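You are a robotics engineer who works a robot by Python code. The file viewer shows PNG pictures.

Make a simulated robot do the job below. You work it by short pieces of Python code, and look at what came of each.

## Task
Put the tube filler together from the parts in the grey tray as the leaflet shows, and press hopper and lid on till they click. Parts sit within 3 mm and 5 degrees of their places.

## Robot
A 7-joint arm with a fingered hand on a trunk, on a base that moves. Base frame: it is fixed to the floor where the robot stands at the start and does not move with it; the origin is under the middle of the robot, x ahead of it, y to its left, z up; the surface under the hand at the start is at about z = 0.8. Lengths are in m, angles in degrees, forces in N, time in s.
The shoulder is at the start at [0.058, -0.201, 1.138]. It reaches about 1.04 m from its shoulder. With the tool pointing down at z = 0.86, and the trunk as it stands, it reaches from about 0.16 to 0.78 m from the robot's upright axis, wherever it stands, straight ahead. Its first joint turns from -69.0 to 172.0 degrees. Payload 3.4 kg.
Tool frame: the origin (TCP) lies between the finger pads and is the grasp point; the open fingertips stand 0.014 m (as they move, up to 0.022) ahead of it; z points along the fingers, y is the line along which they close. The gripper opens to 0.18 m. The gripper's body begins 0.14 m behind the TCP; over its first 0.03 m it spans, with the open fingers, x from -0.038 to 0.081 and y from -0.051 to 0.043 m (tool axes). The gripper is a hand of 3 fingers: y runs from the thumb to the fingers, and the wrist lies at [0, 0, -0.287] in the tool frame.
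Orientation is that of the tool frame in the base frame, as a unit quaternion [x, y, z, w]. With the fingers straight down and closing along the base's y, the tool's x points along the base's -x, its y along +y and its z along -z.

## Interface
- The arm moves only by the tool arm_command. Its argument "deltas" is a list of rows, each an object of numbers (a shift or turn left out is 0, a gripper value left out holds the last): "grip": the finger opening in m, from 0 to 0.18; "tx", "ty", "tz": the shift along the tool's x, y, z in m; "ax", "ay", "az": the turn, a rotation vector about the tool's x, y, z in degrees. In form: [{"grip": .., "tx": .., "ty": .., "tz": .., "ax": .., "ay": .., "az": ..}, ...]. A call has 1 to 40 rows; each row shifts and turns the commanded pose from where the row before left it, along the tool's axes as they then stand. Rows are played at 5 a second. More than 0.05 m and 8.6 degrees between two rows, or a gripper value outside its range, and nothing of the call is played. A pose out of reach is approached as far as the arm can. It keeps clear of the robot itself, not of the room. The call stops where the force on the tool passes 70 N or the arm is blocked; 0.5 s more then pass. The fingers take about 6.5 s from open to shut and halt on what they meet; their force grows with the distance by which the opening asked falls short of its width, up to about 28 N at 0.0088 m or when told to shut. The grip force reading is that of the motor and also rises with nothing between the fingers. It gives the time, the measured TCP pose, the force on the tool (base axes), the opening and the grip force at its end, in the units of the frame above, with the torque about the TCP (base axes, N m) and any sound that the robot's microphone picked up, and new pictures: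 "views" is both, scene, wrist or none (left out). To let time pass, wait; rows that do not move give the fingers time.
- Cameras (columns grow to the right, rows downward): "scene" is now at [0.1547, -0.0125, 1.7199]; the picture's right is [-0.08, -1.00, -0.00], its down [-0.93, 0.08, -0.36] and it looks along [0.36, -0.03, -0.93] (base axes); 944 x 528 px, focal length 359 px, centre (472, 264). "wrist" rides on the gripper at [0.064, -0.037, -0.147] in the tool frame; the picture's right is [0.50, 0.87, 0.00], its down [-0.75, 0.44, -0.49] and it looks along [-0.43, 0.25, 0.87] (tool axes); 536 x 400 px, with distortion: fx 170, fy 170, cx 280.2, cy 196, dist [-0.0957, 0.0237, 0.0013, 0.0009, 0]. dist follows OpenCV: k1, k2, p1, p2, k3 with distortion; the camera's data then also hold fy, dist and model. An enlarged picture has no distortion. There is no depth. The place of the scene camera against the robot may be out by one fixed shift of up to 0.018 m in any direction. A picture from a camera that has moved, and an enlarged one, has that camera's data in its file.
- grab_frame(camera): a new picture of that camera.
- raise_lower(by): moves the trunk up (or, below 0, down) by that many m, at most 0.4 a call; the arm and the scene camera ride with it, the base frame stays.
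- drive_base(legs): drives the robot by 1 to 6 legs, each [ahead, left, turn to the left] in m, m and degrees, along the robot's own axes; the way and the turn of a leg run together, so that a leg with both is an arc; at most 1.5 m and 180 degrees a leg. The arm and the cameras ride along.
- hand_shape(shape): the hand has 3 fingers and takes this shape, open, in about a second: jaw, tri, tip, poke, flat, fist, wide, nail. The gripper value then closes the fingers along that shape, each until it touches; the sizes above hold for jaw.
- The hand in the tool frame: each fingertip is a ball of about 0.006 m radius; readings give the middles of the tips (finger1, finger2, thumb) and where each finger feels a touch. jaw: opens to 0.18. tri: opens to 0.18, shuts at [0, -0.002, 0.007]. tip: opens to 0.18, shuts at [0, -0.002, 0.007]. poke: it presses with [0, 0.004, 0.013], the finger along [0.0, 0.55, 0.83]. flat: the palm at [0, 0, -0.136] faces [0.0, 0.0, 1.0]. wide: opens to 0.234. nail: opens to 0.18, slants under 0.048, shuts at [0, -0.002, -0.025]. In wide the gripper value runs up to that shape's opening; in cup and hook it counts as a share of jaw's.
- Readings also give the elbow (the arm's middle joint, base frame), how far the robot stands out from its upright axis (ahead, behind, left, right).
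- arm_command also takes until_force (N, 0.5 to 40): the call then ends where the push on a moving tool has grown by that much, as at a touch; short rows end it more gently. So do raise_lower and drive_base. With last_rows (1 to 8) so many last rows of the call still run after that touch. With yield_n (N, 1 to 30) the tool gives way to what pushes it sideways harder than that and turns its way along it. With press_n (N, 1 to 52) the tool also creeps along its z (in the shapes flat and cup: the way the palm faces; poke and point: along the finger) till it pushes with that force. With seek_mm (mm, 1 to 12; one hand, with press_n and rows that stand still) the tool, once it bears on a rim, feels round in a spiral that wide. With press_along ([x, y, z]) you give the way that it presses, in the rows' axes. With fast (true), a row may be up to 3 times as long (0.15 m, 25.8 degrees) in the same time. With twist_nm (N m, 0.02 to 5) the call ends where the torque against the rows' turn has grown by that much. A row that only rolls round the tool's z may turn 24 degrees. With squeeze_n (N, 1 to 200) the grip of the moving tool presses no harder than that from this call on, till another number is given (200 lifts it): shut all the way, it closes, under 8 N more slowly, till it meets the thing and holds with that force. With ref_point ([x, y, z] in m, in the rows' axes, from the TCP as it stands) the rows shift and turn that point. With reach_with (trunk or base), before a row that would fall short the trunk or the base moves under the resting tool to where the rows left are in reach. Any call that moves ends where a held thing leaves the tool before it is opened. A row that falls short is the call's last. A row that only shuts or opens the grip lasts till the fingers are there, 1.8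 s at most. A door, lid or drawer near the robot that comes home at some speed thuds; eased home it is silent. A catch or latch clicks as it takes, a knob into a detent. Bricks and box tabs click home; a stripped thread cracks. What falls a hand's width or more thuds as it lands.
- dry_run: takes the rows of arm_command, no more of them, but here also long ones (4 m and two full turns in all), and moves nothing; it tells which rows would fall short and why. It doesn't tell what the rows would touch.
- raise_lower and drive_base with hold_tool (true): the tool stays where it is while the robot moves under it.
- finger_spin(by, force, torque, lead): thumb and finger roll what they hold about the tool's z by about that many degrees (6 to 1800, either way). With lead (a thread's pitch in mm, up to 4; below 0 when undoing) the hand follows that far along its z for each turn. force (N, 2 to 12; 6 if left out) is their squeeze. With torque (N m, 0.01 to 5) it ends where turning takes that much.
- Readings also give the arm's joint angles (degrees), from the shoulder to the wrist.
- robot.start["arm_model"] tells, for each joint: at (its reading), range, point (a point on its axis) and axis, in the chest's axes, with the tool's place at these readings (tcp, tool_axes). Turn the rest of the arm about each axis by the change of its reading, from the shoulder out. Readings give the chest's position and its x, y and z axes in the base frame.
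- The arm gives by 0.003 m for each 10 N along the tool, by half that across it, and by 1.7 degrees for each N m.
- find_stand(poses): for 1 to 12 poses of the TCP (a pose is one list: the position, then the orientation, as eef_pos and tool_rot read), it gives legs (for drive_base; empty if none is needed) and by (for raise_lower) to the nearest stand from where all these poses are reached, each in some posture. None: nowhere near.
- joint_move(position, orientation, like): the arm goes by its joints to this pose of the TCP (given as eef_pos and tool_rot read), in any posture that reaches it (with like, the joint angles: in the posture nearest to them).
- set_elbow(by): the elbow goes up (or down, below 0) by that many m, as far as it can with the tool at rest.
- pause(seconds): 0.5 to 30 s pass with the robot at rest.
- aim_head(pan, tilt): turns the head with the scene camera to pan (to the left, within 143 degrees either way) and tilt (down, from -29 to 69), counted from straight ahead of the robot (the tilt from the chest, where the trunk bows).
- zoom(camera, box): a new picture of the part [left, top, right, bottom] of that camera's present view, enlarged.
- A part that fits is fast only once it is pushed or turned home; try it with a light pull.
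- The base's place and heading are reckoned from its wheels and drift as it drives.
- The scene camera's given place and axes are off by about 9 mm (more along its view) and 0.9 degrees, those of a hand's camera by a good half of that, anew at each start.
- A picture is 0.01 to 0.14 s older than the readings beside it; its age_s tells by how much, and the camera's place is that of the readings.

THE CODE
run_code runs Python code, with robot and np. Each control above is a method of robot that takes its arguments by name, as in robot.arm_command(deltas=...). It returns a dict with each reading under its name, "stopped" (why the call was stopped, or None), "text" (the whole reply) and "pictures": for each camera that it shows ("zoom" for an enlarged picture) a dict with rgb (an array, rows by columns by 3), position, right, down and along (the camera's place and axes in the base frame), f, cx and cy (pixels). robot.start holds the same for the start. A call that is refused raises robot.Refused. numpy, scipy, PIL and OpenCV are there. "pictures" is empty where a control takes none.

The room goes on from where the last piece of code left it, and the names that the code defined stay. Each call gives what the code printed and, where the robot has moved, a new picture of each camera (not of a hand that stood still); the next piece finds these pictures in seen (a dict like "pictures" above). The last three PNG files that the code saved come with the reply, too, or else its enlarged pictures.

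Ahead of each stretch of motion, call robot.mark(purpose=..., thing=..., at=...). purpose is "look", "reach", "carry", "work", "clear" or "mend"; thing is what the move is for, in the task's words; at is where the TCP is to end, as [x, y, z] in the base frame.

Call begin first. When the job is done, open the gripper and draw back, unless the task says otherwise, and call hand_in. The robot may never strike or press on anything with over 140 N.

Request:
begin()

```text
The code runs in /workdir/runs/start0.
time: 0.0
eef_pos: [0.3929, -0.2092, 1.1928]
tool_rot: [0.001, 1.0, 0.0, 0.0]
ft_force: [0.1, 1.1, 0.1]
wrist_torque: [-0.02, 0.03, 0.03]
finger_gap: 0.18
finger_force: 0.1
shape: jaw
fingertips: [[0.0832, 0.0479, 0.0063], [-0.0824, 0.0475, 0.0069], [-0.0004, -0.096, 0.0072]]
joint angles: [7.5, 147.1, 20.4, 105.3, -30.8, 87.8, 115.3]
elbow: [0.0892, -0.3999, 1.468]
trunk travel left (down, up): [-0.246, 0.296]
robot x, y, heading: [0.0037, -0.0006, -0.2]
stands out: [0.485, 0.256, 0.238, 0.49]
chest position: [0.0433, -0.0051, 1.1391]
chest axes: [[0.9914, 0.0005, -0.1306], [0.0, 1.0, 0.0042], [0.1306, -0.0041, 0.9914]]
head pan, tilt: [-4.6, 68.8]
at 0 s; pictures: scene, wrist
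```

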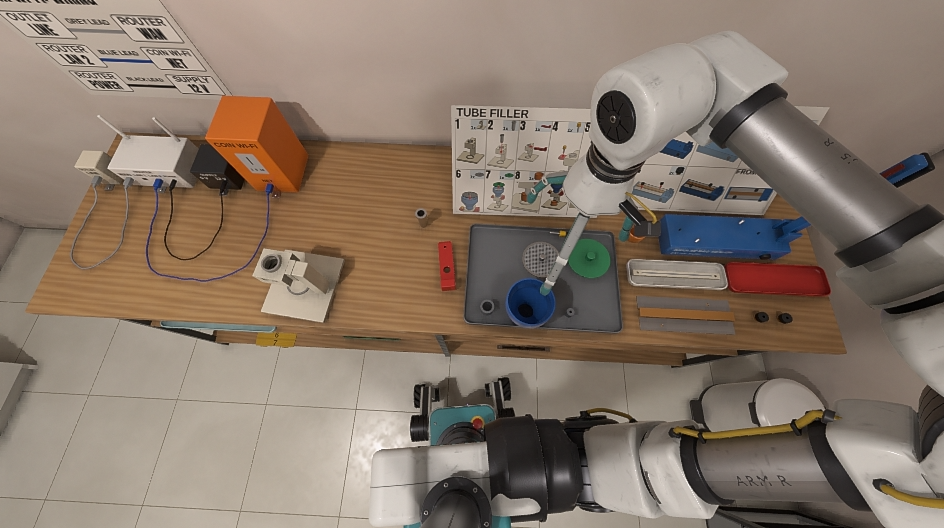

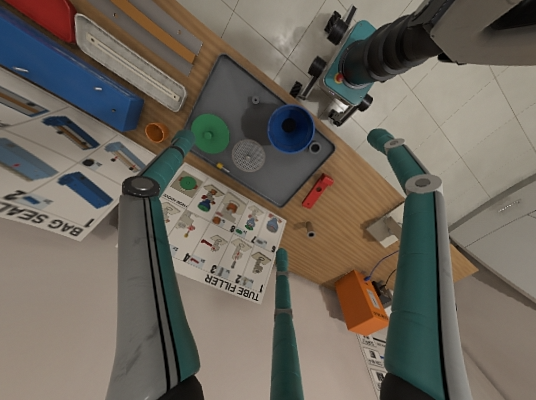

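```python
print(robot.start.keys())
print(robot.start['text'])
print(robot.start['arm_model'])
from PIL import Image
def sv(p,name): Image.fromarray(np.asarray(p['rgb']).astype(np.uint8)).save(name)
z1=robot.zoom(camera='scene',box=[445,100,605,220]); print(z1['text']); sv(z1['pictures']['zoom'],'a.png')
z2=robot.zoom(camera='scene',box=[400,190,640,345]); sv(z2['pictures']['zoom'],'b.png')
z3=robot.zoom(camera='scene',box=[240,235,360,330]); sv(z3['pictures']['zoom'],'c.png')
print({k:(v if k!='rgb' else v.shape) for k,v in z1['pictures']['zoom'].items()})
```

```text
dict_keys(['stopped', 'text', 'time', 'eef_pos', 'tool_rot', 'ft_force', 'wrist_torque', 'finger_gap', 'finger_force', 'shape', 'fingertips', 'joint angles', 'elbow', 'trunk travel left (down, up)', 'robot x, y, heading', 'stands out', 'chest position', 'chest axes', 'head pan, tilt', 'pictures', 'arm_model'])
time: 0.0
eef_pos: [0.3929, -0.2092, 1.1928]
tool_rot: [0.001, 1.0, 0.0, 0.0]
ft_force: [0.1, 1.1, 0.1]
wrist_torque: [-0.02, 0.03, 0.03]
finger_gap: 0.18
finger_force: 0.1
shape: jaw
fingertips: [[0.0832, 0.0479, 0.0063], [-0.0824, 0.0475, 0.0069], [-0.0004, -0.096, 0.0072]]
joint angles: [7.5, 147.1, 20.4, 105.3, -30.8, 87.8, 115.3]
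elbow: [0.0892, -0.3999, 1.468]
trunk travel left (down, up): [-0.246, 0.296]
robot x, y, heading: [0.0037, -0.0006, -0.2]
stands out: [0.485, 0.256, 0.238, 0.49]
chest position: [0.0433, -0.0051, 1.1391]
chest axes: [[0.9914, 0.0005, -0.1306], [0.0, 1.0, 0.0042], [0.1306, -0.0041, 0.9914]]
head pan, tilt: [-4.6, 68.8]
{'at': [7.47, 147.1, 20.4, 105.26, -30.79, 87.82, 115.31], 'range': [[-66.0, 170.0], [-23.0, 147.0], [-147.0, 147.0], [2.0, 144.0], [-164.0, 164.0], [-115.0, 115.0], [-172.0, 172.0]], 'point': [[0.0173, -0.1213, 0.0008], [0.0172, -0.1962, 0.0011], [0.0043, -0.2585, 0.0975], [0.0034, -0.3945, 0.3322], [0.11, -0.3604, 0.3698], [0.2999, -0.1977, 0.3849], [0.3072, -0.1981, 0.3304]], 'axis': [[-0.0005, -1.0, 0.0041], [-0.9912, 0.0, -0.1324], [-0.1114, -0.5397, 0.8344], [-0.4124, 0.7891, 0.4553], [0.9016, 0.4251, 0.0799], [-0.4211, 0.9048, -0.0628], [0.1332, -0.0068, -0.9911]], 'slides': [False, False, False, False, False, False, False], 'tcp': [0.3381, -0.1996, 0.1003], 'tool_axes': [[-0.9911, 0.002, -0.1332], [0.0028, 1.0, -0.0064], [0.1332, -0.0068, -0.9911]]}
4.40 times; it has an f, cx and cy of its own
{'position': array([ 0.1547, -0.0125,  1.7199]), 'right': array([-0.0796, -0.9968, -0.004 ]), 'down': array([-0.9299,  0.0757, -0.3599]), 'along': array([ 0.3591, -0.025 , -0.933 ]), 'f': 1580.4, 'cx': 238.8, 'cy': 721.6, 'age_s': 0.038, 'rgb': (528, 944, 3)}
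at 0 s; pictures: a.png, b.png, c.png
```

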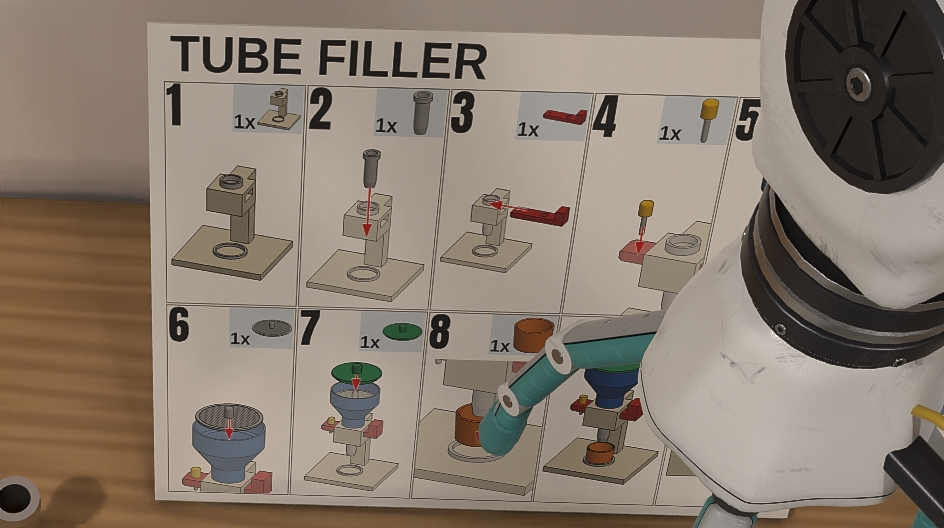

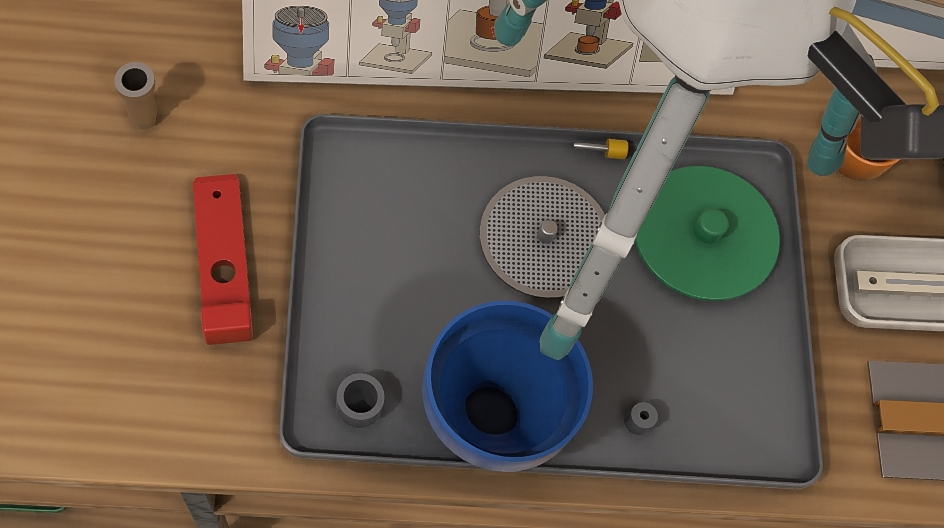

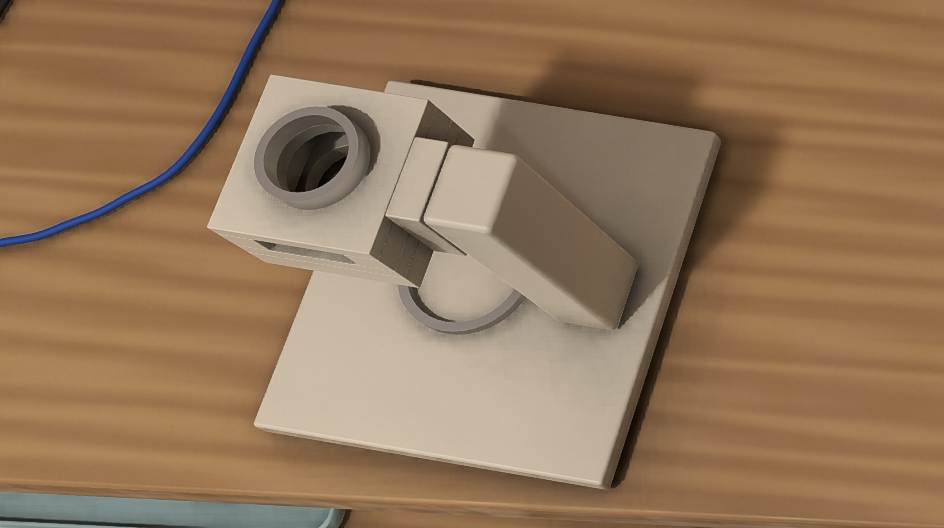

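```python
def zm(cam,box,name=None,rot=0):
    z=robot.zoom(camera=cam,box=box); p=z['pictures']['zoom']
    if name:
        im=Image.fromarray(np.asarray(p['rgb']).astype(np.uint8))
        if rot: im=im.rotate(rot,expand=True,resample=Image.BICUBIC)
        im.save(name)
    print(z['text'])
    return p
a=zm('scene',[450,115,530,170],'a.png')
b=zm('wrist',[160,165,300,305],'b.png',rot=200)
c=zm('wrist',[155,160,225,230],'c.png',rot=205)
```

```text
9.60 times; it has an f, cx and cy of its own
2.63 times; it has an f, cx and cy of its own
5.35 times; it has an f, cx and cy of its own
at 0 s; pictures: a.png, b.png, c.png
```

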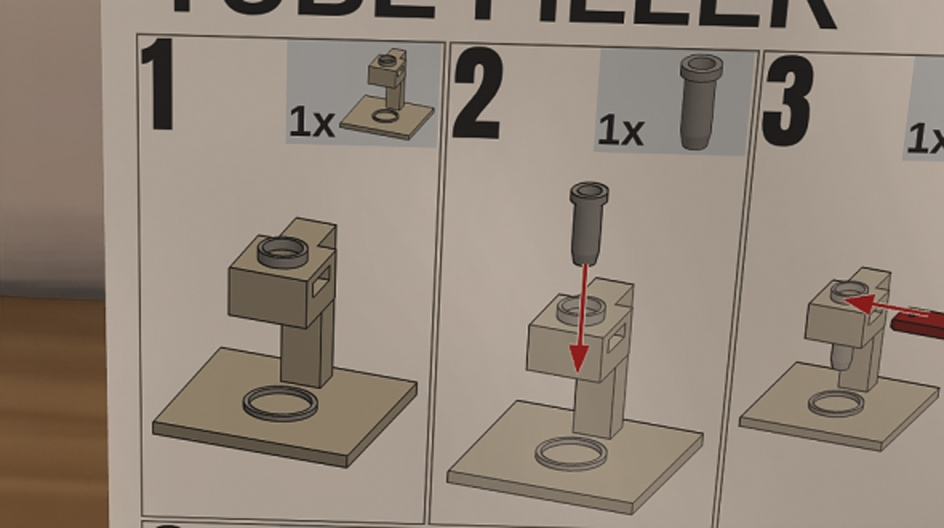

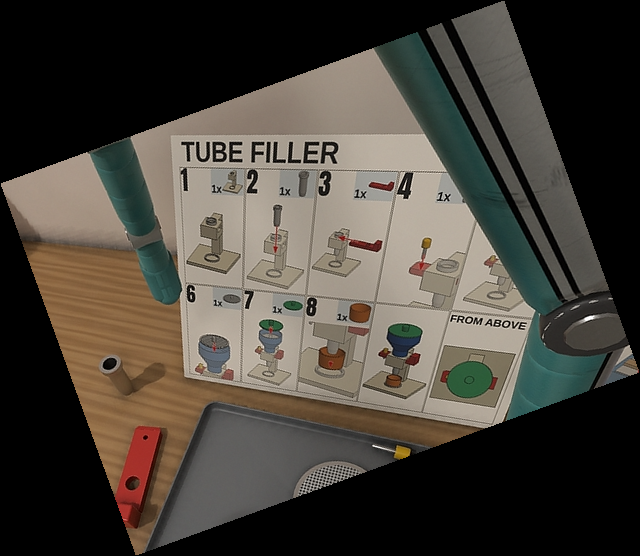

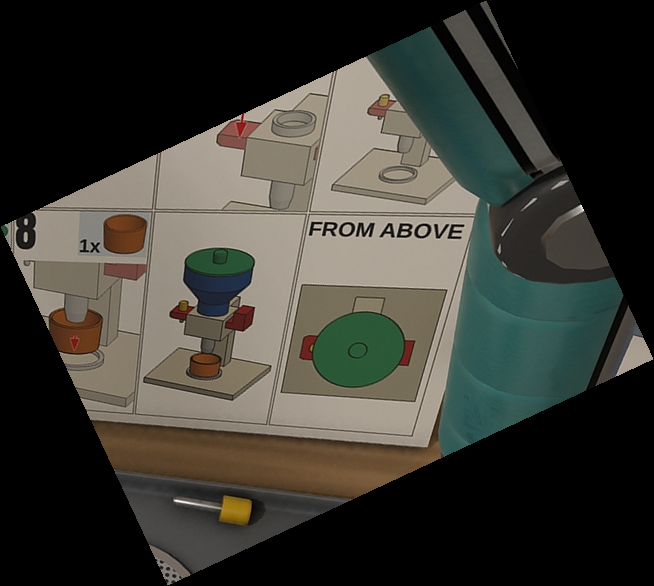

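```python
a=zm('scene',[395,195,455,235],'a.png')
b=zm('scene',[465,285,525,325],'b.png')
c=zm('scene',[540,290,600,330],'c.png')
```

```text
13.20 times; it has an f, cx and cy of its own
13.20 times; it has an f, cx and cy of its own
13.20 times; it has an f, cx and cy of its own
at 0 s; pictures: a.png, b.png, c.png
```

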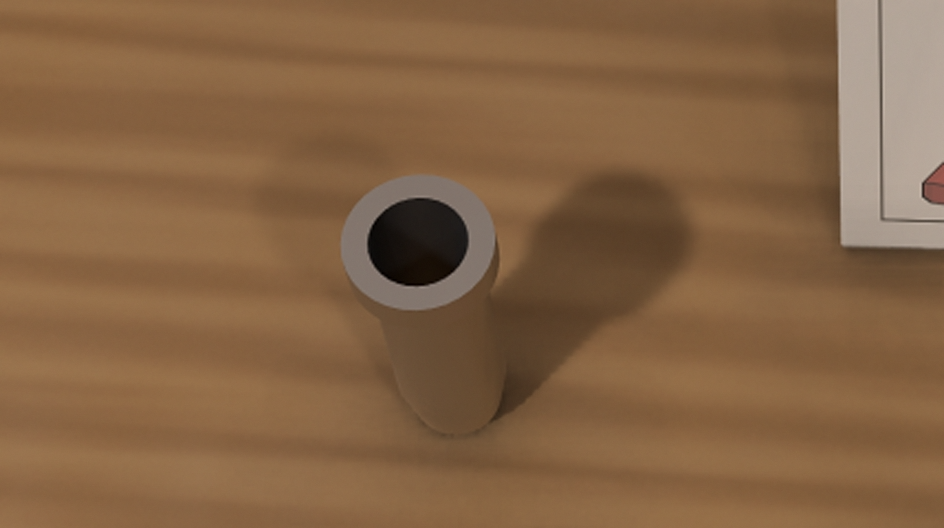

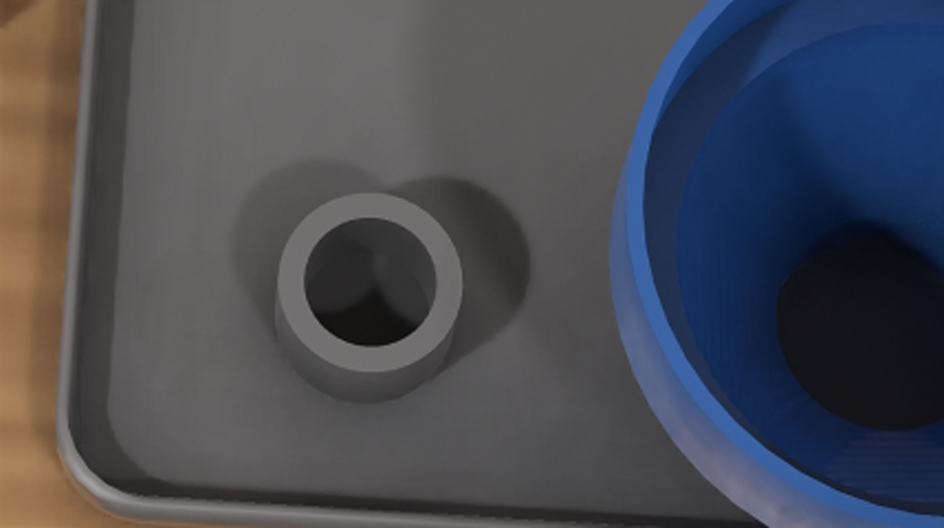

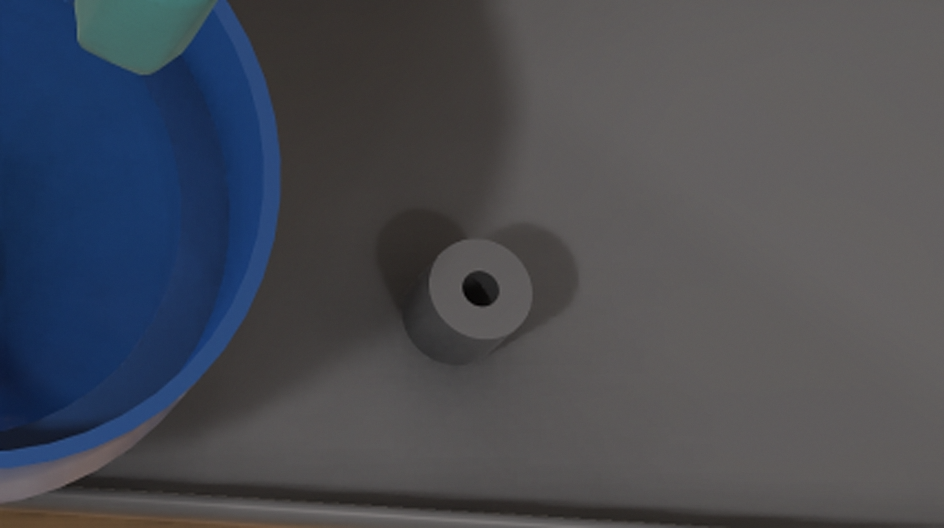

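```python
a2=zm('wrist',[290,212,330,246],'a.png')
b2=zm('wrist',[295,130,335,164],'b.png')
c2=zm('wrist',[236,84,276,118],'c.png')
```

```text
11.40 times; it has an f, cx and cy of its own
11.13 times; it has an f, cx and cy of its own
10.40 times; it has an f, cx and cy of its own
at 0 s; pictures: a.png, b.png, c.png
```

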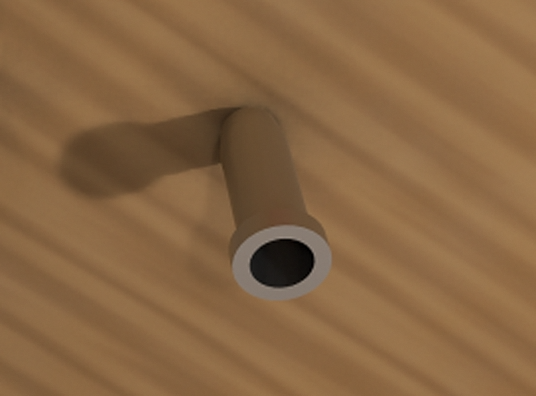

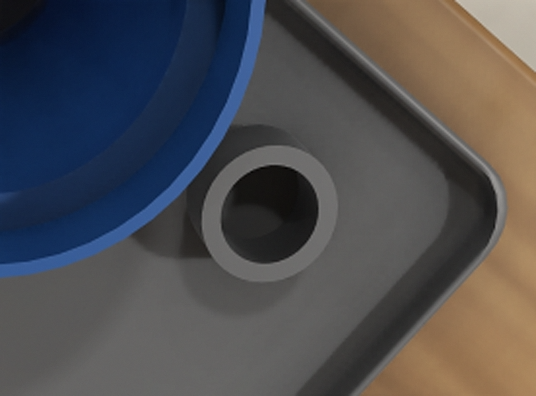

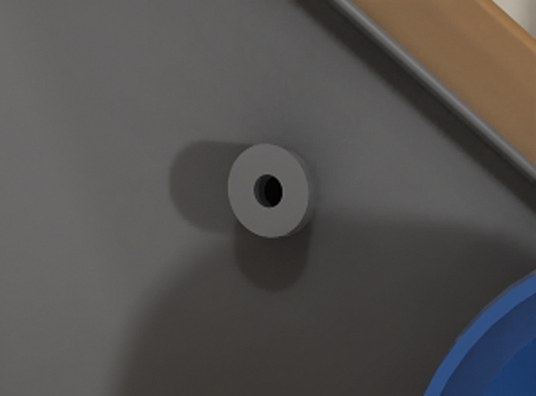

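```python
l1=zm('scene',[512,116,592,170],'a.png')
l2=zm('scene',[450,166,530,215],'b.png')
l3=zm('wrist',[185,180,245,230],'c.png',rot=205)
```

```text
9.78 times; it has an f, cx and cy of its own
10.77 times; it has an f, cx and cy of its own
7.65 times; it has an f, cx and cy of its own
at 0 s; pictures: a.png, b.png, c.png
```

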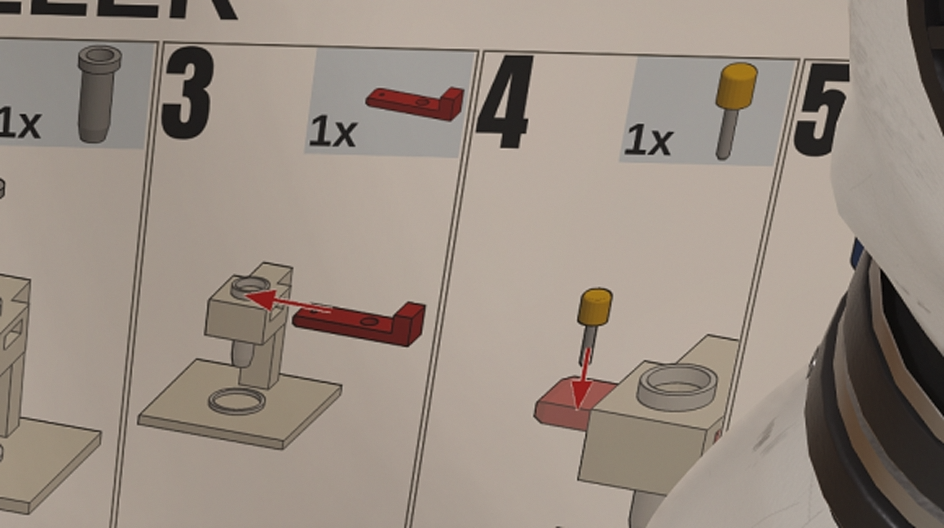

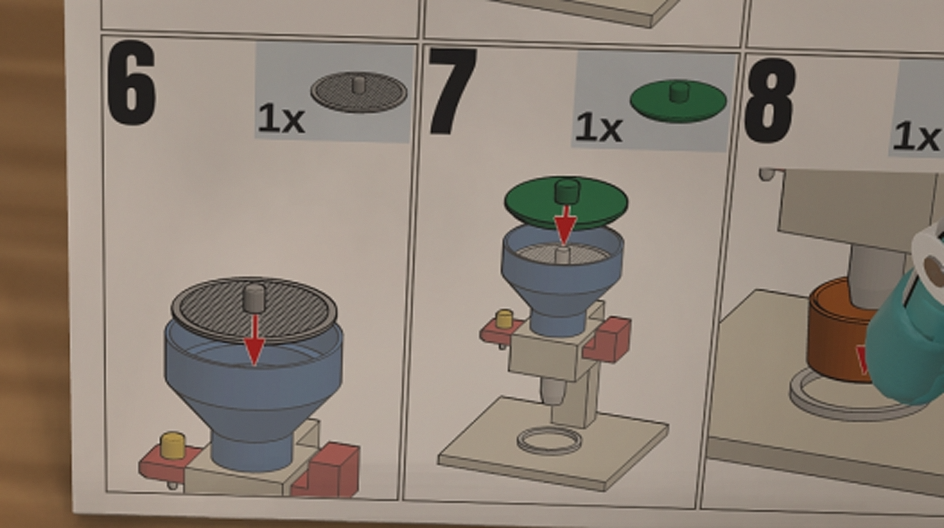

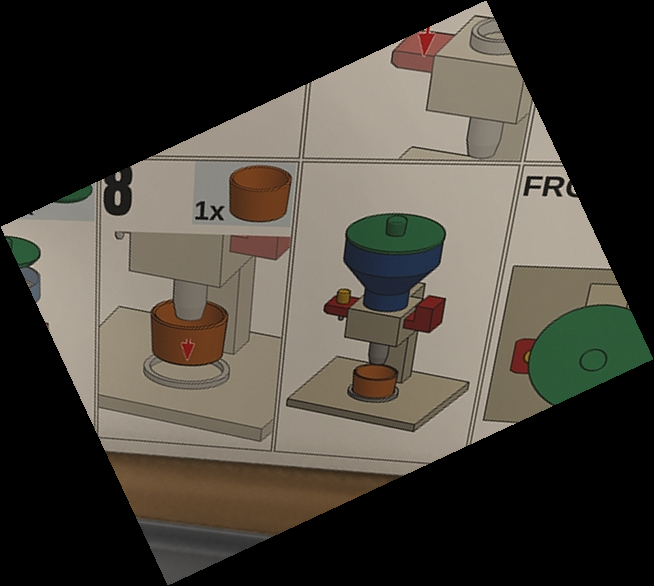

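```python
s1=zm('scene',[420,235,480,297],'a.png')
s2=zm('wrist',[292,168,344,212],'b.png')
s3=zm('wrist',[355,195,425,255],'c.png')
```

```text
8.52 times; it has an f, cx and cy of its own
8.84 times; it has an f, cx and cy of its own
6.14 times; it has an f, cx and cy of its own
at 0 s; pictures: a.png, b.png, c.png
```

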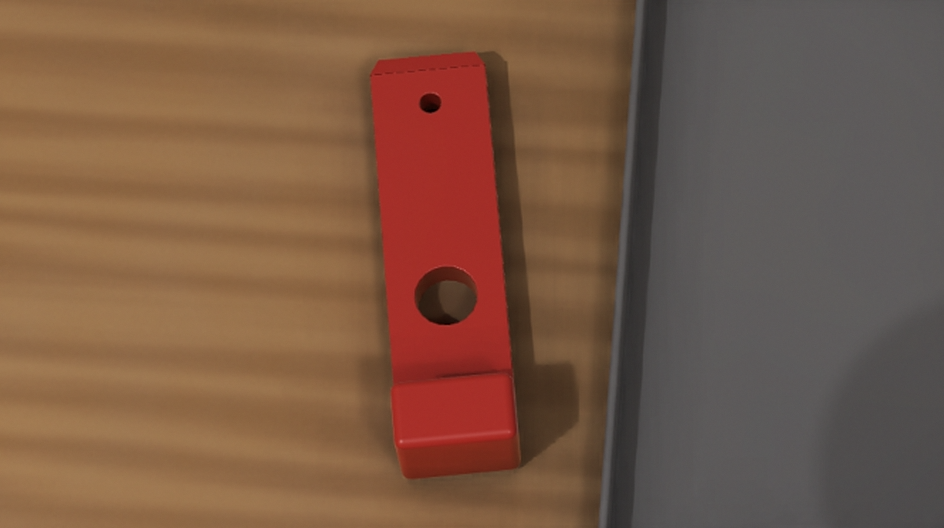

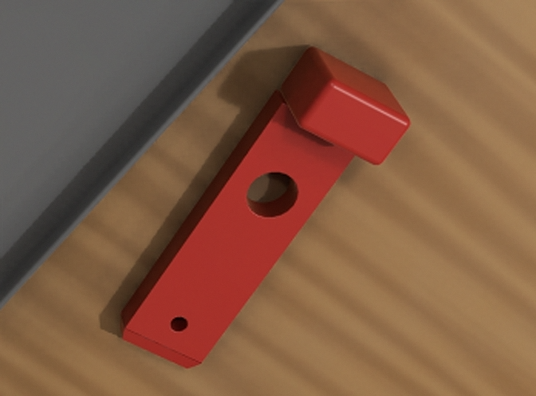

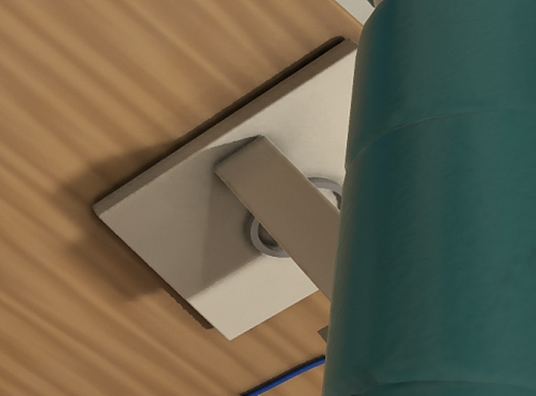

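```python
import cv2, pickle
from scipy.spatial.transform import Rotation as Rot
from scipy.optimize import least_squares
np.set_printoptions(precision=4,suppress=True,linewidth=160)
def camR(p):
    M=np.array([p['right'],p['down'],p['along']],float).T
    U,_,Vt=np.linalg.svd(M); return U@Vt
def ray(p,u,v):
    if 'dist' in p and p['dist'] is not None:
        K=np.array([[p['f'],0,p['cx']],[0,p.get('fy',p['f']),p['cy']],[0,0,1.]])
        x,y=cv2.undistortPointsIter(np.array([[[u,v]]],float),K,np.array(p['dist'],float),None,None,(3,100,1e-9))[0,0]
    else: x,y=(u-p['cx'])/p['f'],(v-p['cy'])/p['f']
    d=camR(p)@np.array([x,y,1.]); return np.array(p['position'],float),d/np.linalg.norm(d)
def atz(p,u,v,z):
    o,d=ray(p,u,v); return o+d*(z-o[2])/d[2]
def tri(obs):
    A=np.zeros((3,3));b=np.zeros(3);rs=[ray(*o) for o in obs]
    for o,d in rs:
        M=np.eye(3)-np.outer(d,d);A+=M;b+=M@o
    X=np.linalg.solve(A,b)
    return X,[round(float(np.linalg.norm(np.cross(X-o,d))),4) for o,d in rs]
def proj(p,X):
    X=np.atleast_2d(X);c=(X-np.array(p['position']))@camR(p)
    if 'dist' in p and p['dist'] is not None:
        K=np.array([[p['f'],0,p['cx']],[0,p.get('fy',p['f']),p['cy']],[0,0,1.]])
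        return cv2.projectPoints(c,np.zeros(3),np.zeros(3),K,np.array(p['dist'],float))[0][:,0]
    return np.c_[c[:,0]/c[:,2]*p['f']+p['cx'],c[:,1]/c[:,2]*p['f']+p['cy']]
print({k:(v if k!='rgb' else v.shape) for k,v in robot.start['pictures']['wrist'].items()})
print({k:(v if k!='rgb' else v.shape) for k,v in a2.items()})
print('nozzle top',tri([(a,418,242),(a2,282,263)]))
print('bush1',tri([(b,370,282),(b2,270,213.5)]))
print('bush2',tri([(c,480.5,288.5),(c2,268,190.5)]))
print('slide small hole',tri([(s1,430,102.5),(s2,179,324)]))
print('slide big hole',tri([(s1,446,295),(s2,272.5,194)]))
Z3=z3['pictures']['zoom']; Z2=z2['pictures']['zoom']
print('stand corner',tri([(Z3,717,133),(s3,96,209)]))
print('stand corner',tri([(Z3,388,82),(s3,231,339)]))
```

```text
{'position': array([ 0.3286, -0.2466,  1.3384]), 'right': array([-0.4984,  0.8669,  0.0016]), 'down': array([0.7542, 0.4327, 0.4939]), 'along': array([ 0.4275,  0.2473, -0.8695]), 'f': 170.0, 'cx': 280.2, 'cy': 196.0, 'fy': 170.0, 'dist': array([-0.0957,  0.0237,  0.0013,  0.0009,  0.    ]), 'model': 'radial', 'age_s': 0.02, 'rgb': (400, 536, 3)}
{'position': array([ 0.3286, -0.2466,  1.3384]), 'right': array([-0.4984,  0.8669,  0.0016]), 'down': array([0.7542, 0.4327, 0.4939]), 'along': array([ 0.4275,  0.2473, -0.8695]), 'f': 1938.2, 'cx': -76.5, 'cy': -182.4, 'age_s': 0.02, 'rgb': (396, 536, 3)}
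nozzle top (array([0.6661, 0.0943, 0.8295]), [0.0042, 0.0042])
bush1 (array([ 0.3929, -0.071 ,  0.7627]), [0.0033, 0.0033])
bush2 (array([ 0.3673, -0.3139,  0.7139]), [0.0082, 0.0082])
slide small hole (array([0.5874, 0.0361, 0.7572]), [0.0025, 0.0025])
slide big hole (array([0.5149, 0.0346, 0.7554]), [0.0004, 0.0004])
stand corner (array([0.5621, 0.3236, 0.7723]), [0.0021, 0.0021])
stand corner (array([0.5991, 0.4884, 0.7847]), [0.0017, 0.0017])
at 0 s; pictures: none, as the robot has not moved
```

```python
import time
def mosaic(cam,box,k=4):
    W,H=(944,528) if cam=='scene' else (536,400)
    f0=359. if cam=='scene' else 170.
    tw,th=W/k*0.85,H/k*0.85
    l,t,r,b_=box
    nx=max(1,int(np.ceil((r-l)/tw)));ny=max(1,int(np.ceil((b_-t)/th)))
    xs=np.linspace(l,r,nx+1);ys=np.linspace(t,b_,ny+1)
    tiles=[]
    for i in range(nx):
        for j in range(ny):
            bx=[max(0,int(xs[i])-2),max(0,int(ys[j])-2),min(W,int(xs[i+1])+3),min(H,int(ys[j+1])+3)]
            tiles.append(robot.zoom(camera=cam,box=bx)['pictures']['zoom'])
    F=f0*k
    ext=np.array([[(-p['cx'])/p['f'],(-p['cy'])/p['f'],(p['rgb'].shape[1]-p['cx'])/p['f'],(p['rgb'].shape[0]-p['cy'])/p['f']] for p in tiles])
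    x0,y0=ext[:,0].min(),ext[:,1].min();x1,y1=ext[:,2].max(),ext[:,3].max()
    Wm,Hm=int((x1-x0)*F),int((y1-y0)*F);cx,cy=-x0*F,-y0*F
    acc=np.zeros((Hm,Wm,3),np.float32);wt=np.zeros((Hm,Wm),np.float32)
    for p in tiles:
        s=F/p['f']
        # pixel index i has its centre at i+0.5
        M=np.array([[s,0,cx-s*p['cx']+0.5*s-0.5],[0,s,cy-s*p['cy']+0.5*s-0.5]])
        h,w=p['rgb'].shape[:2]
        m=np.zeros((h,w),np.float32);m[2:-2,2:-2]=1
        im=cv2.warpAffine(np.asarray(p['rgb'],np.float32),M,(Wm,Hm),flags=cv2.INTER_LINEAR,borderMode=cv2.BORDER_REPLICATE)
        mm=cv2.warpAffine(m,M,(Wm,Hm))
        acc+=im*mm[...,None];wt+=mm
    out=dict(tiles[0]);out.update(rgb=(acc/np.maximum(wt,1e-6)[...,None]).clip(0,255).astype(np.uint8),f=F,cx=cx,cy=cy,cam=cam)
    return out
t0=time.time()
S0=mosaic('scene',[0,0,944,400],4);print(time.time()-t0,S0['rgb'].shape)
W0=mosaic('wrist',[0,0,536,400],4);print(time.time()-t0,W0['rgb'].shape)
sv(S0,'a.png');sv(W0,'b.png')
```

```text
16.891429662704468 (1618, 3774, 3)
30.916152238845825 (1773, 2360, 3)
at 0 s; pictures: none, as the robot has not moved
```

View /workdir/runs/start0/a.png

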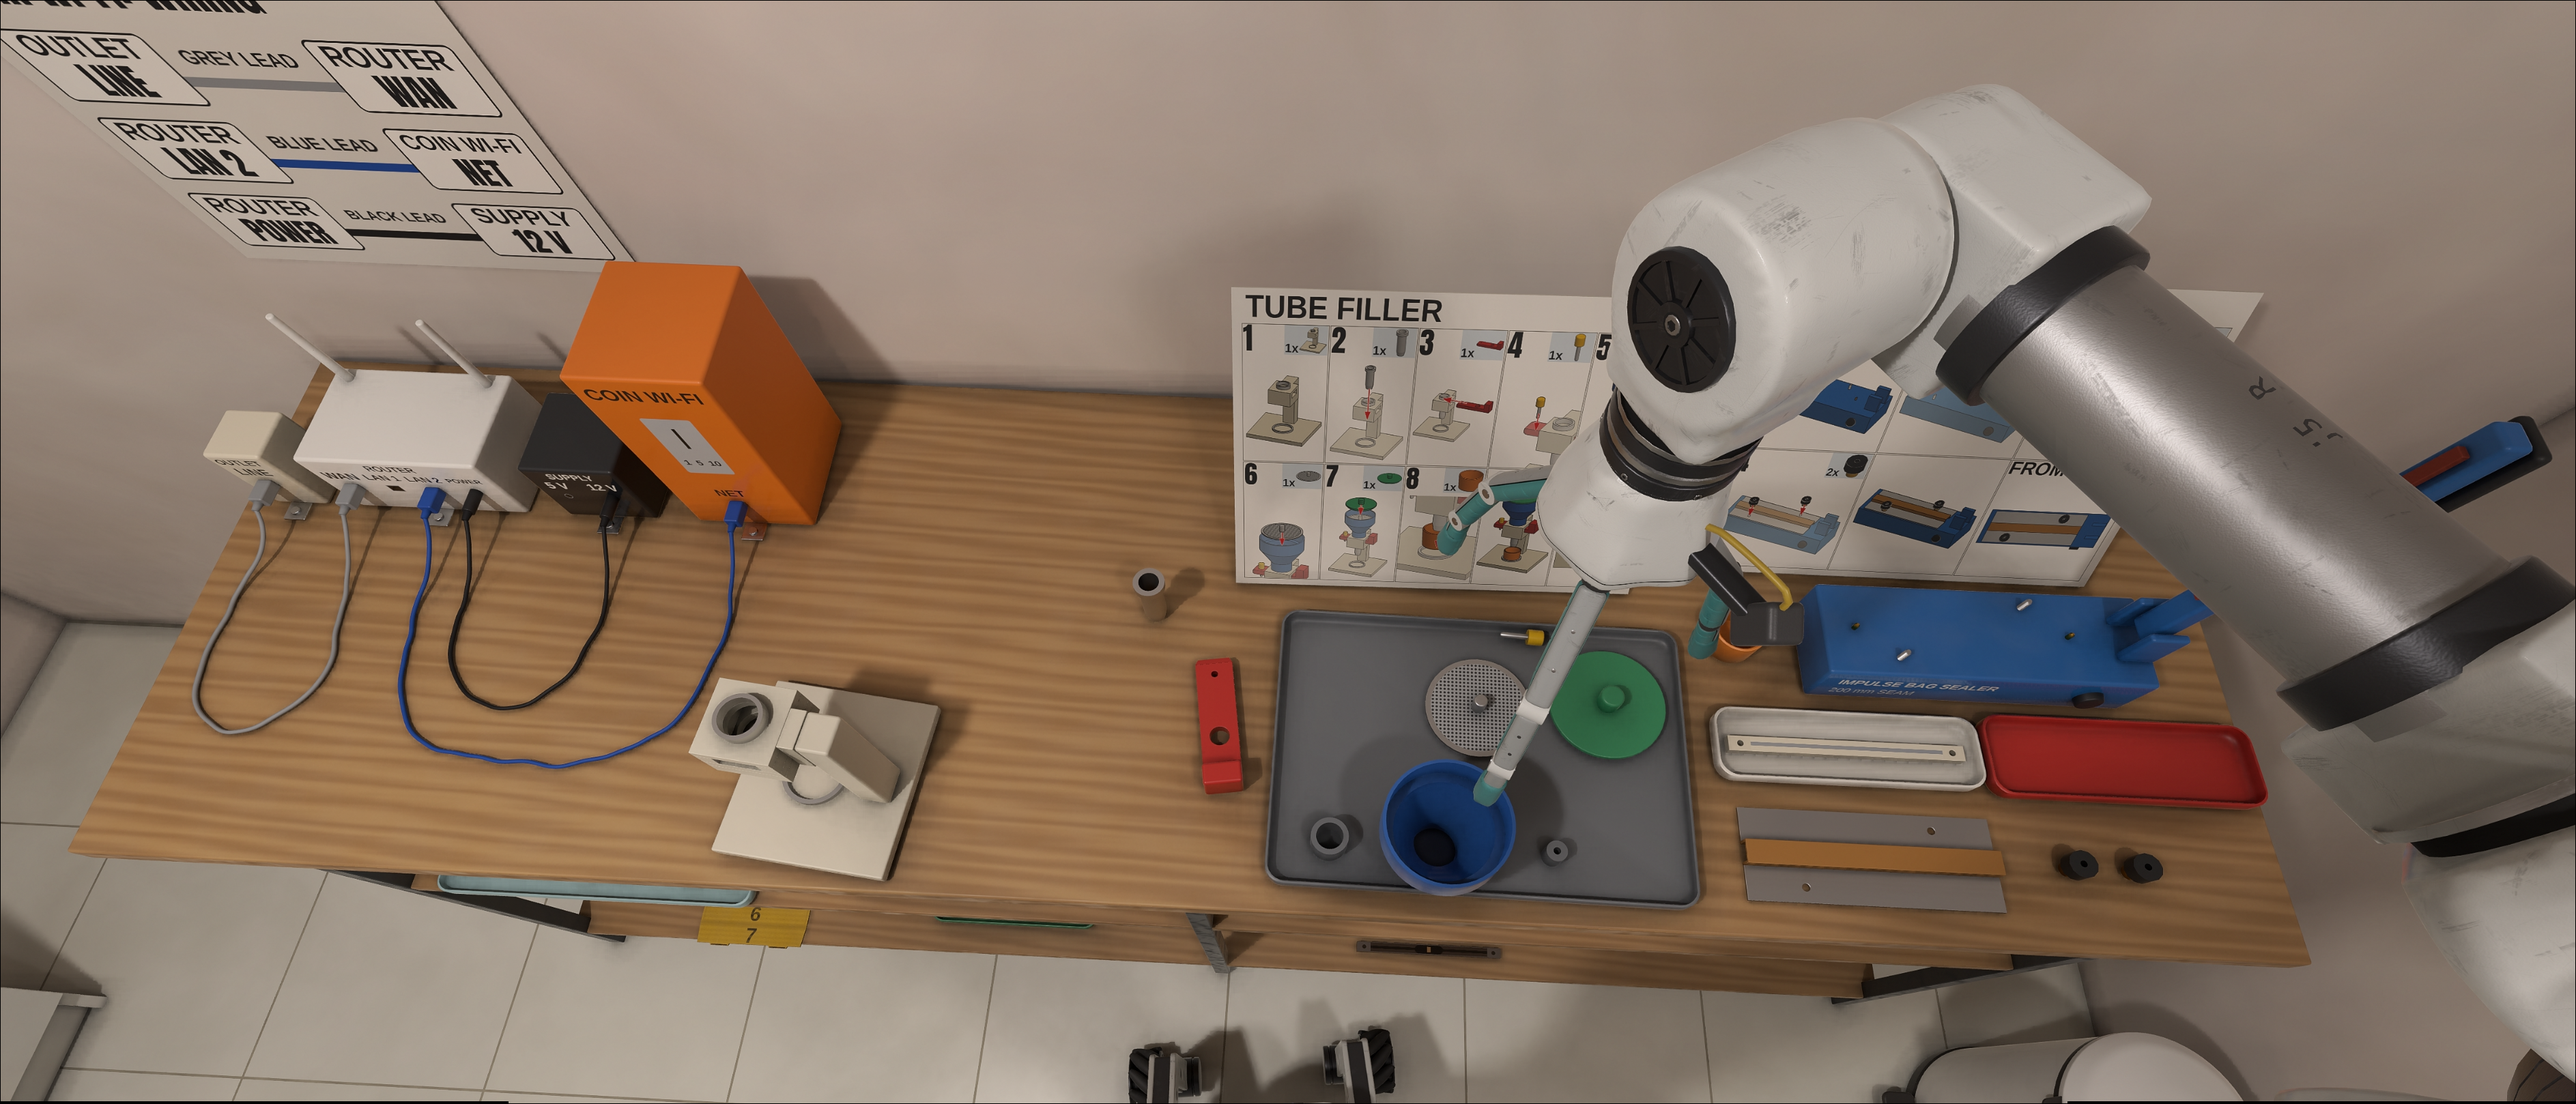

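View /workdir/runs/start0/b.png

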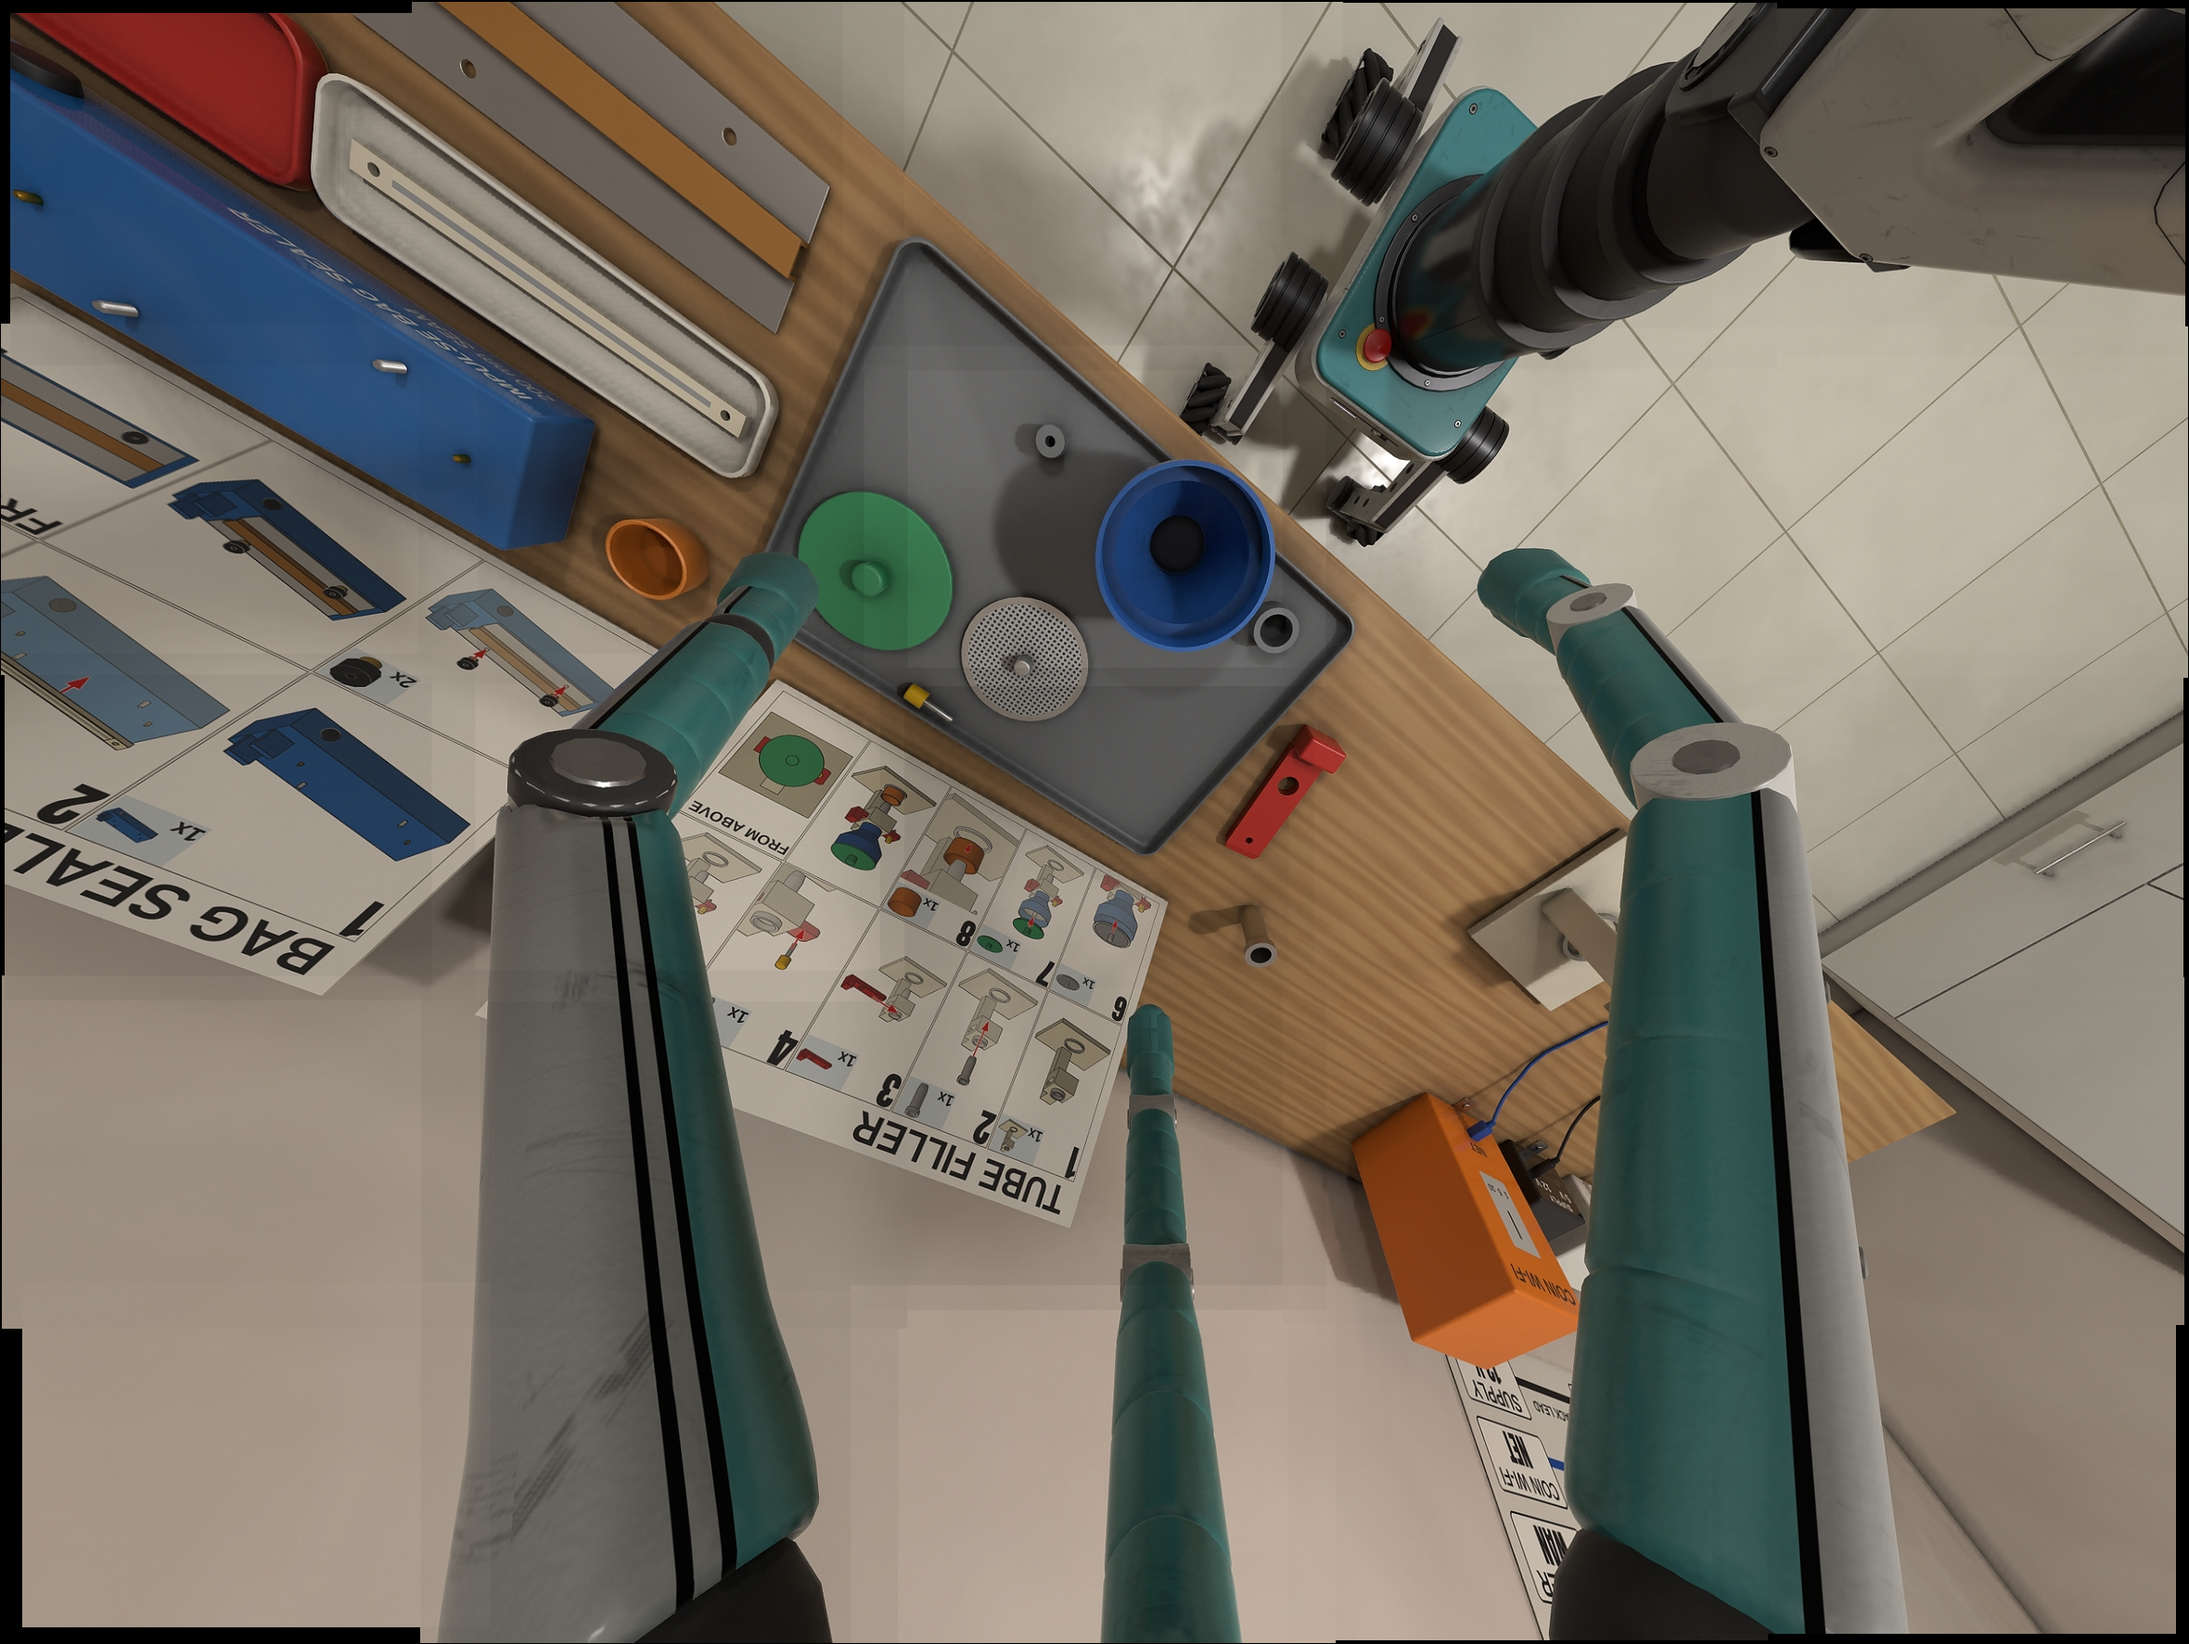

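```python
ks=3774/2576;kw=2360/2212
man=[((1232,288),(1081,1241)),((1237,582),(1180,912)),((1214.5,674),(1262,849.5)),((1149,581),(1274,964)),((1328.5,834),(1289.5,636)),((1556.5,850.5),(1060.5,446)),
((1806,887.5),(737.5,137.5)),((1931,831),(473,69.5)),((1740.5,743),(733.5,420)),((1952.5,753),(377.5,171.5)),((68,851),(1976,1125)),((1736,808),(784,337)),((1748,900),(838,189))]
for s,w in man:
    print(tri([(S0,s[0]*ks,s[1]*ks),(W0,w[0]*kw,w[1]*kw)]))
def adj(p,x):
    q=dict(p);R=camR(p);Rn=R@Rot.from_rotvec(x[3:6]).as_matrix()
    q.update(position=np.array(p['position'])+R@x[:3],right=Rn[:,0],down=Rn[:,1],along=Rn[:,2]);return q
def rect(p,O,U,V,w,h,res):
    gu,gv=np.meshgrid((np.arange(int(w/res))+.5)*res,(np.arange(int(h/res))+.5)*res)
    X=np.array(O)+gu[...,None]*np.array(U)+gv[...,None]*np.array(V)
    c=(X-np.array(p['position']))@camR(p)
    zz=np.where(c[...,2]>0.01,c[...,2],1e-6)
    mx=(c[...,0]/zz*p['f']+p['cx']-.5).astype(np.float32);my=(c[...,1]/zz*p['f']+p['cy']-.5).astype(np.float32)
    sc=np.median(np.hypot(np.diff(mx,axis=1),np.diff(my,axis=1)))
    im=np.asarray(p['rgb'],np.uint8)
    if sc>1.5: im=cv2.GaussianBlur(im,(0,0),min(sc,8)*0.35)
    return cv2.remap(im,mx,my,cv2.INTER_CUBIC),X
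```

```text
(array([ 0.8312, -0.019 ,  1.0537]), [0.009, 0.009])
(array([0.7022, 0.0043, 0.7546]), [0.0055, 0.0055])
(array([0.5877, 0.0362, 0.757 ]), [0.0026, 0.0026])
(array([0.6669, 0.0941, 0.828 ]), [0.0031, 0.0031])
(array([ 0.3941, -0.0707,  0.761 ]), [0.0048, 0.0048])
(array([ 0.3679, -0.3141,  0.7122]), [0.0087, 0.0087])
(array([ 0.3069, -0.5394,  0.7815]), [0.0172, 0.0172])
(array([ 0.3434, -0.6188,  0.8621]), [0.0171, 0.0171])
(array([ 0.4866, -0.5612,  0.6836]), [0.0157, 0.0157])
(array([ 0.3962, -0.6052,  0.931 ]), [0.0146, 0.0146])
(array([0.4705, 1.1728, 0.7723]), [0.0084, 0.0084])
(array([ 0.4052, -0.5264,  0.7073]), [0.0161, 0.0161])
(array([ 0.3008, -0.4957,  0.7473]), [0.0162, 0.0162])
at 0 s; pictures: none, as the robot has not moved
```

```python
hts={2:0.010,6:0.002,7:0.002,8:0.005,9:0.005,10:0.0,11:0.002,12:0.002,1:0.002}
def res0(x):
    s=adj(S0,x[:6]);w=adj(W0,x[6:12]);zt=x[12];P=x[13:].reshape(-1,3);r=[]
    for i,(ps,pw) in enumerate(man):
        r+=list((proj(s,P[i])[0]-np.array(ps)*ks)/1.5)+list((proj(w,P[i])[0]-np.array(pw)*kw)/1.0)
        if i in hts: r.append((P[i,2]-zt-hts[i])/0.002)
    r+=list(x[:3]/0.008)+list(x[3:6]/np.radians(0.6))+list(x[6:9]/0.003)+list(x[9:12]/np.radians(0.35))
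    return np.array(r)
x0=np.r_[np.zeros(12),0.75,np.concatenate([tri([(S0,s[0]*ks,s[1]*ks),(W0,w[0]*kw,w[1]*kw)])[0] for s,w in man])]
o=least_squares(res0,x0);x=o.x
print(o.cost,x[:3],np.degrees(x[3:6]),x[6:9],np.degrees(x[9:12]),x[12]);print(x[13:].reshape(-1,3))
print(np.sqrt(np.diag(np.linalg.inv(o.jac.T@o.jac)))[:16])
xs0,xw0,zt=x[:6],x[6:12],x[12]
Z3a=adj(Z3,xs0);s3a=adj(s3,xw0)
print('corner',tri([(Z3a,717,133),(s3a,96,209)]),tri([(Z3a,388,82),(s3a,231,339)]))
for uv in [(717,133),(388,82),(254,424),(605,482),(617,329),(638,266)]: print(uv,atz(Z3a,*uv,zt+0.012))
for h in [0.14,0.15,0.16,0.17,0.18]:
    print(h,atz(Z3a,490,231,zt+h),atz(Z3a,518,156,zt+h),atz(Z3a,306,150,zt+h))
```

```text
10.096431298547277 [ 0.013   0.0012 -0.0057] [ 0.3476  0.6347 -0.6416] [0.0013 0.0009 0.0013] [0.1497 0.2828 0.4279] 0.8071825486129409
[[ 0.8143 -0.0322  1.0681]
 [ 0.6692 -0.0177  0.8104]
 [ 0.561   0.0102  0.8177]
 [ 0.6401  0.0678  0.8722]
 [ 0.3807 -0.09    0.8343]
 [ 0.3527 -0.3017  0.8288]
 [ 0.3053 -0.5375  0.8091]
 [ 0.3512 -0.6736  0.8088]
 [ 0.4518 -0.5081  0.8123]
 [ 0.4268 -0.718   0.8124]
 [ 0.4576  1.0979  0.8064]
 [ 0.3875 -0.4904  0.8088]
 [ 0.298  -0.4799  0.8088]]
[0.0053 0.0053 0.0075 0.0061 0.0056 0.0051 0.0029 0.0029 0.0029 0.005  0.004  0.005  0.0109 0.0099 0.0053 0.0069]
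corner (array([0.544 , 0.286 , 0.8141]), [0.0013, 0.0013]) (array([0.5811, 0.4465, 0.8201]), [0.0001, 0.0001])
(717, 133) [0.5433 0.2845 0.8192]
(388, 82) [0.5817 0.447  0.8192]
(254, 424) [0.4122 0.4883 0.8192]
(605, 482) [0.3736 0.3257 0.8192]
(617, 329) [0.4464 0.3256 0.8192]
(638, 266) [0.4771 0.318  0.8192]
0.14 [0.4504 0.331  0.9472] [0.483  0.3226 0.9472] [0.4918 0.4106 0.9472]
0.15 [0.4465 0.3264 0.9572] [0.4788 0.3181 0.9572] [0.4874 0.405  0.9572]
0.16 [0.4427 0.3218 0.9672] [0.4745 0.3137 0.9672] [0.483  0.3993 0.9672]
0.17 [0.4388 0.3172 0.9772] [0.4702 0.3092 0.9772] [0.4787 0.3937 0.9772]
0.18 [0.435  0.3126 0.9872] [0.4659 0.3047 0.9872] [0.4743 0.3881 0.9872]
at 0 s; pictures: none, as the robot has not moved
```

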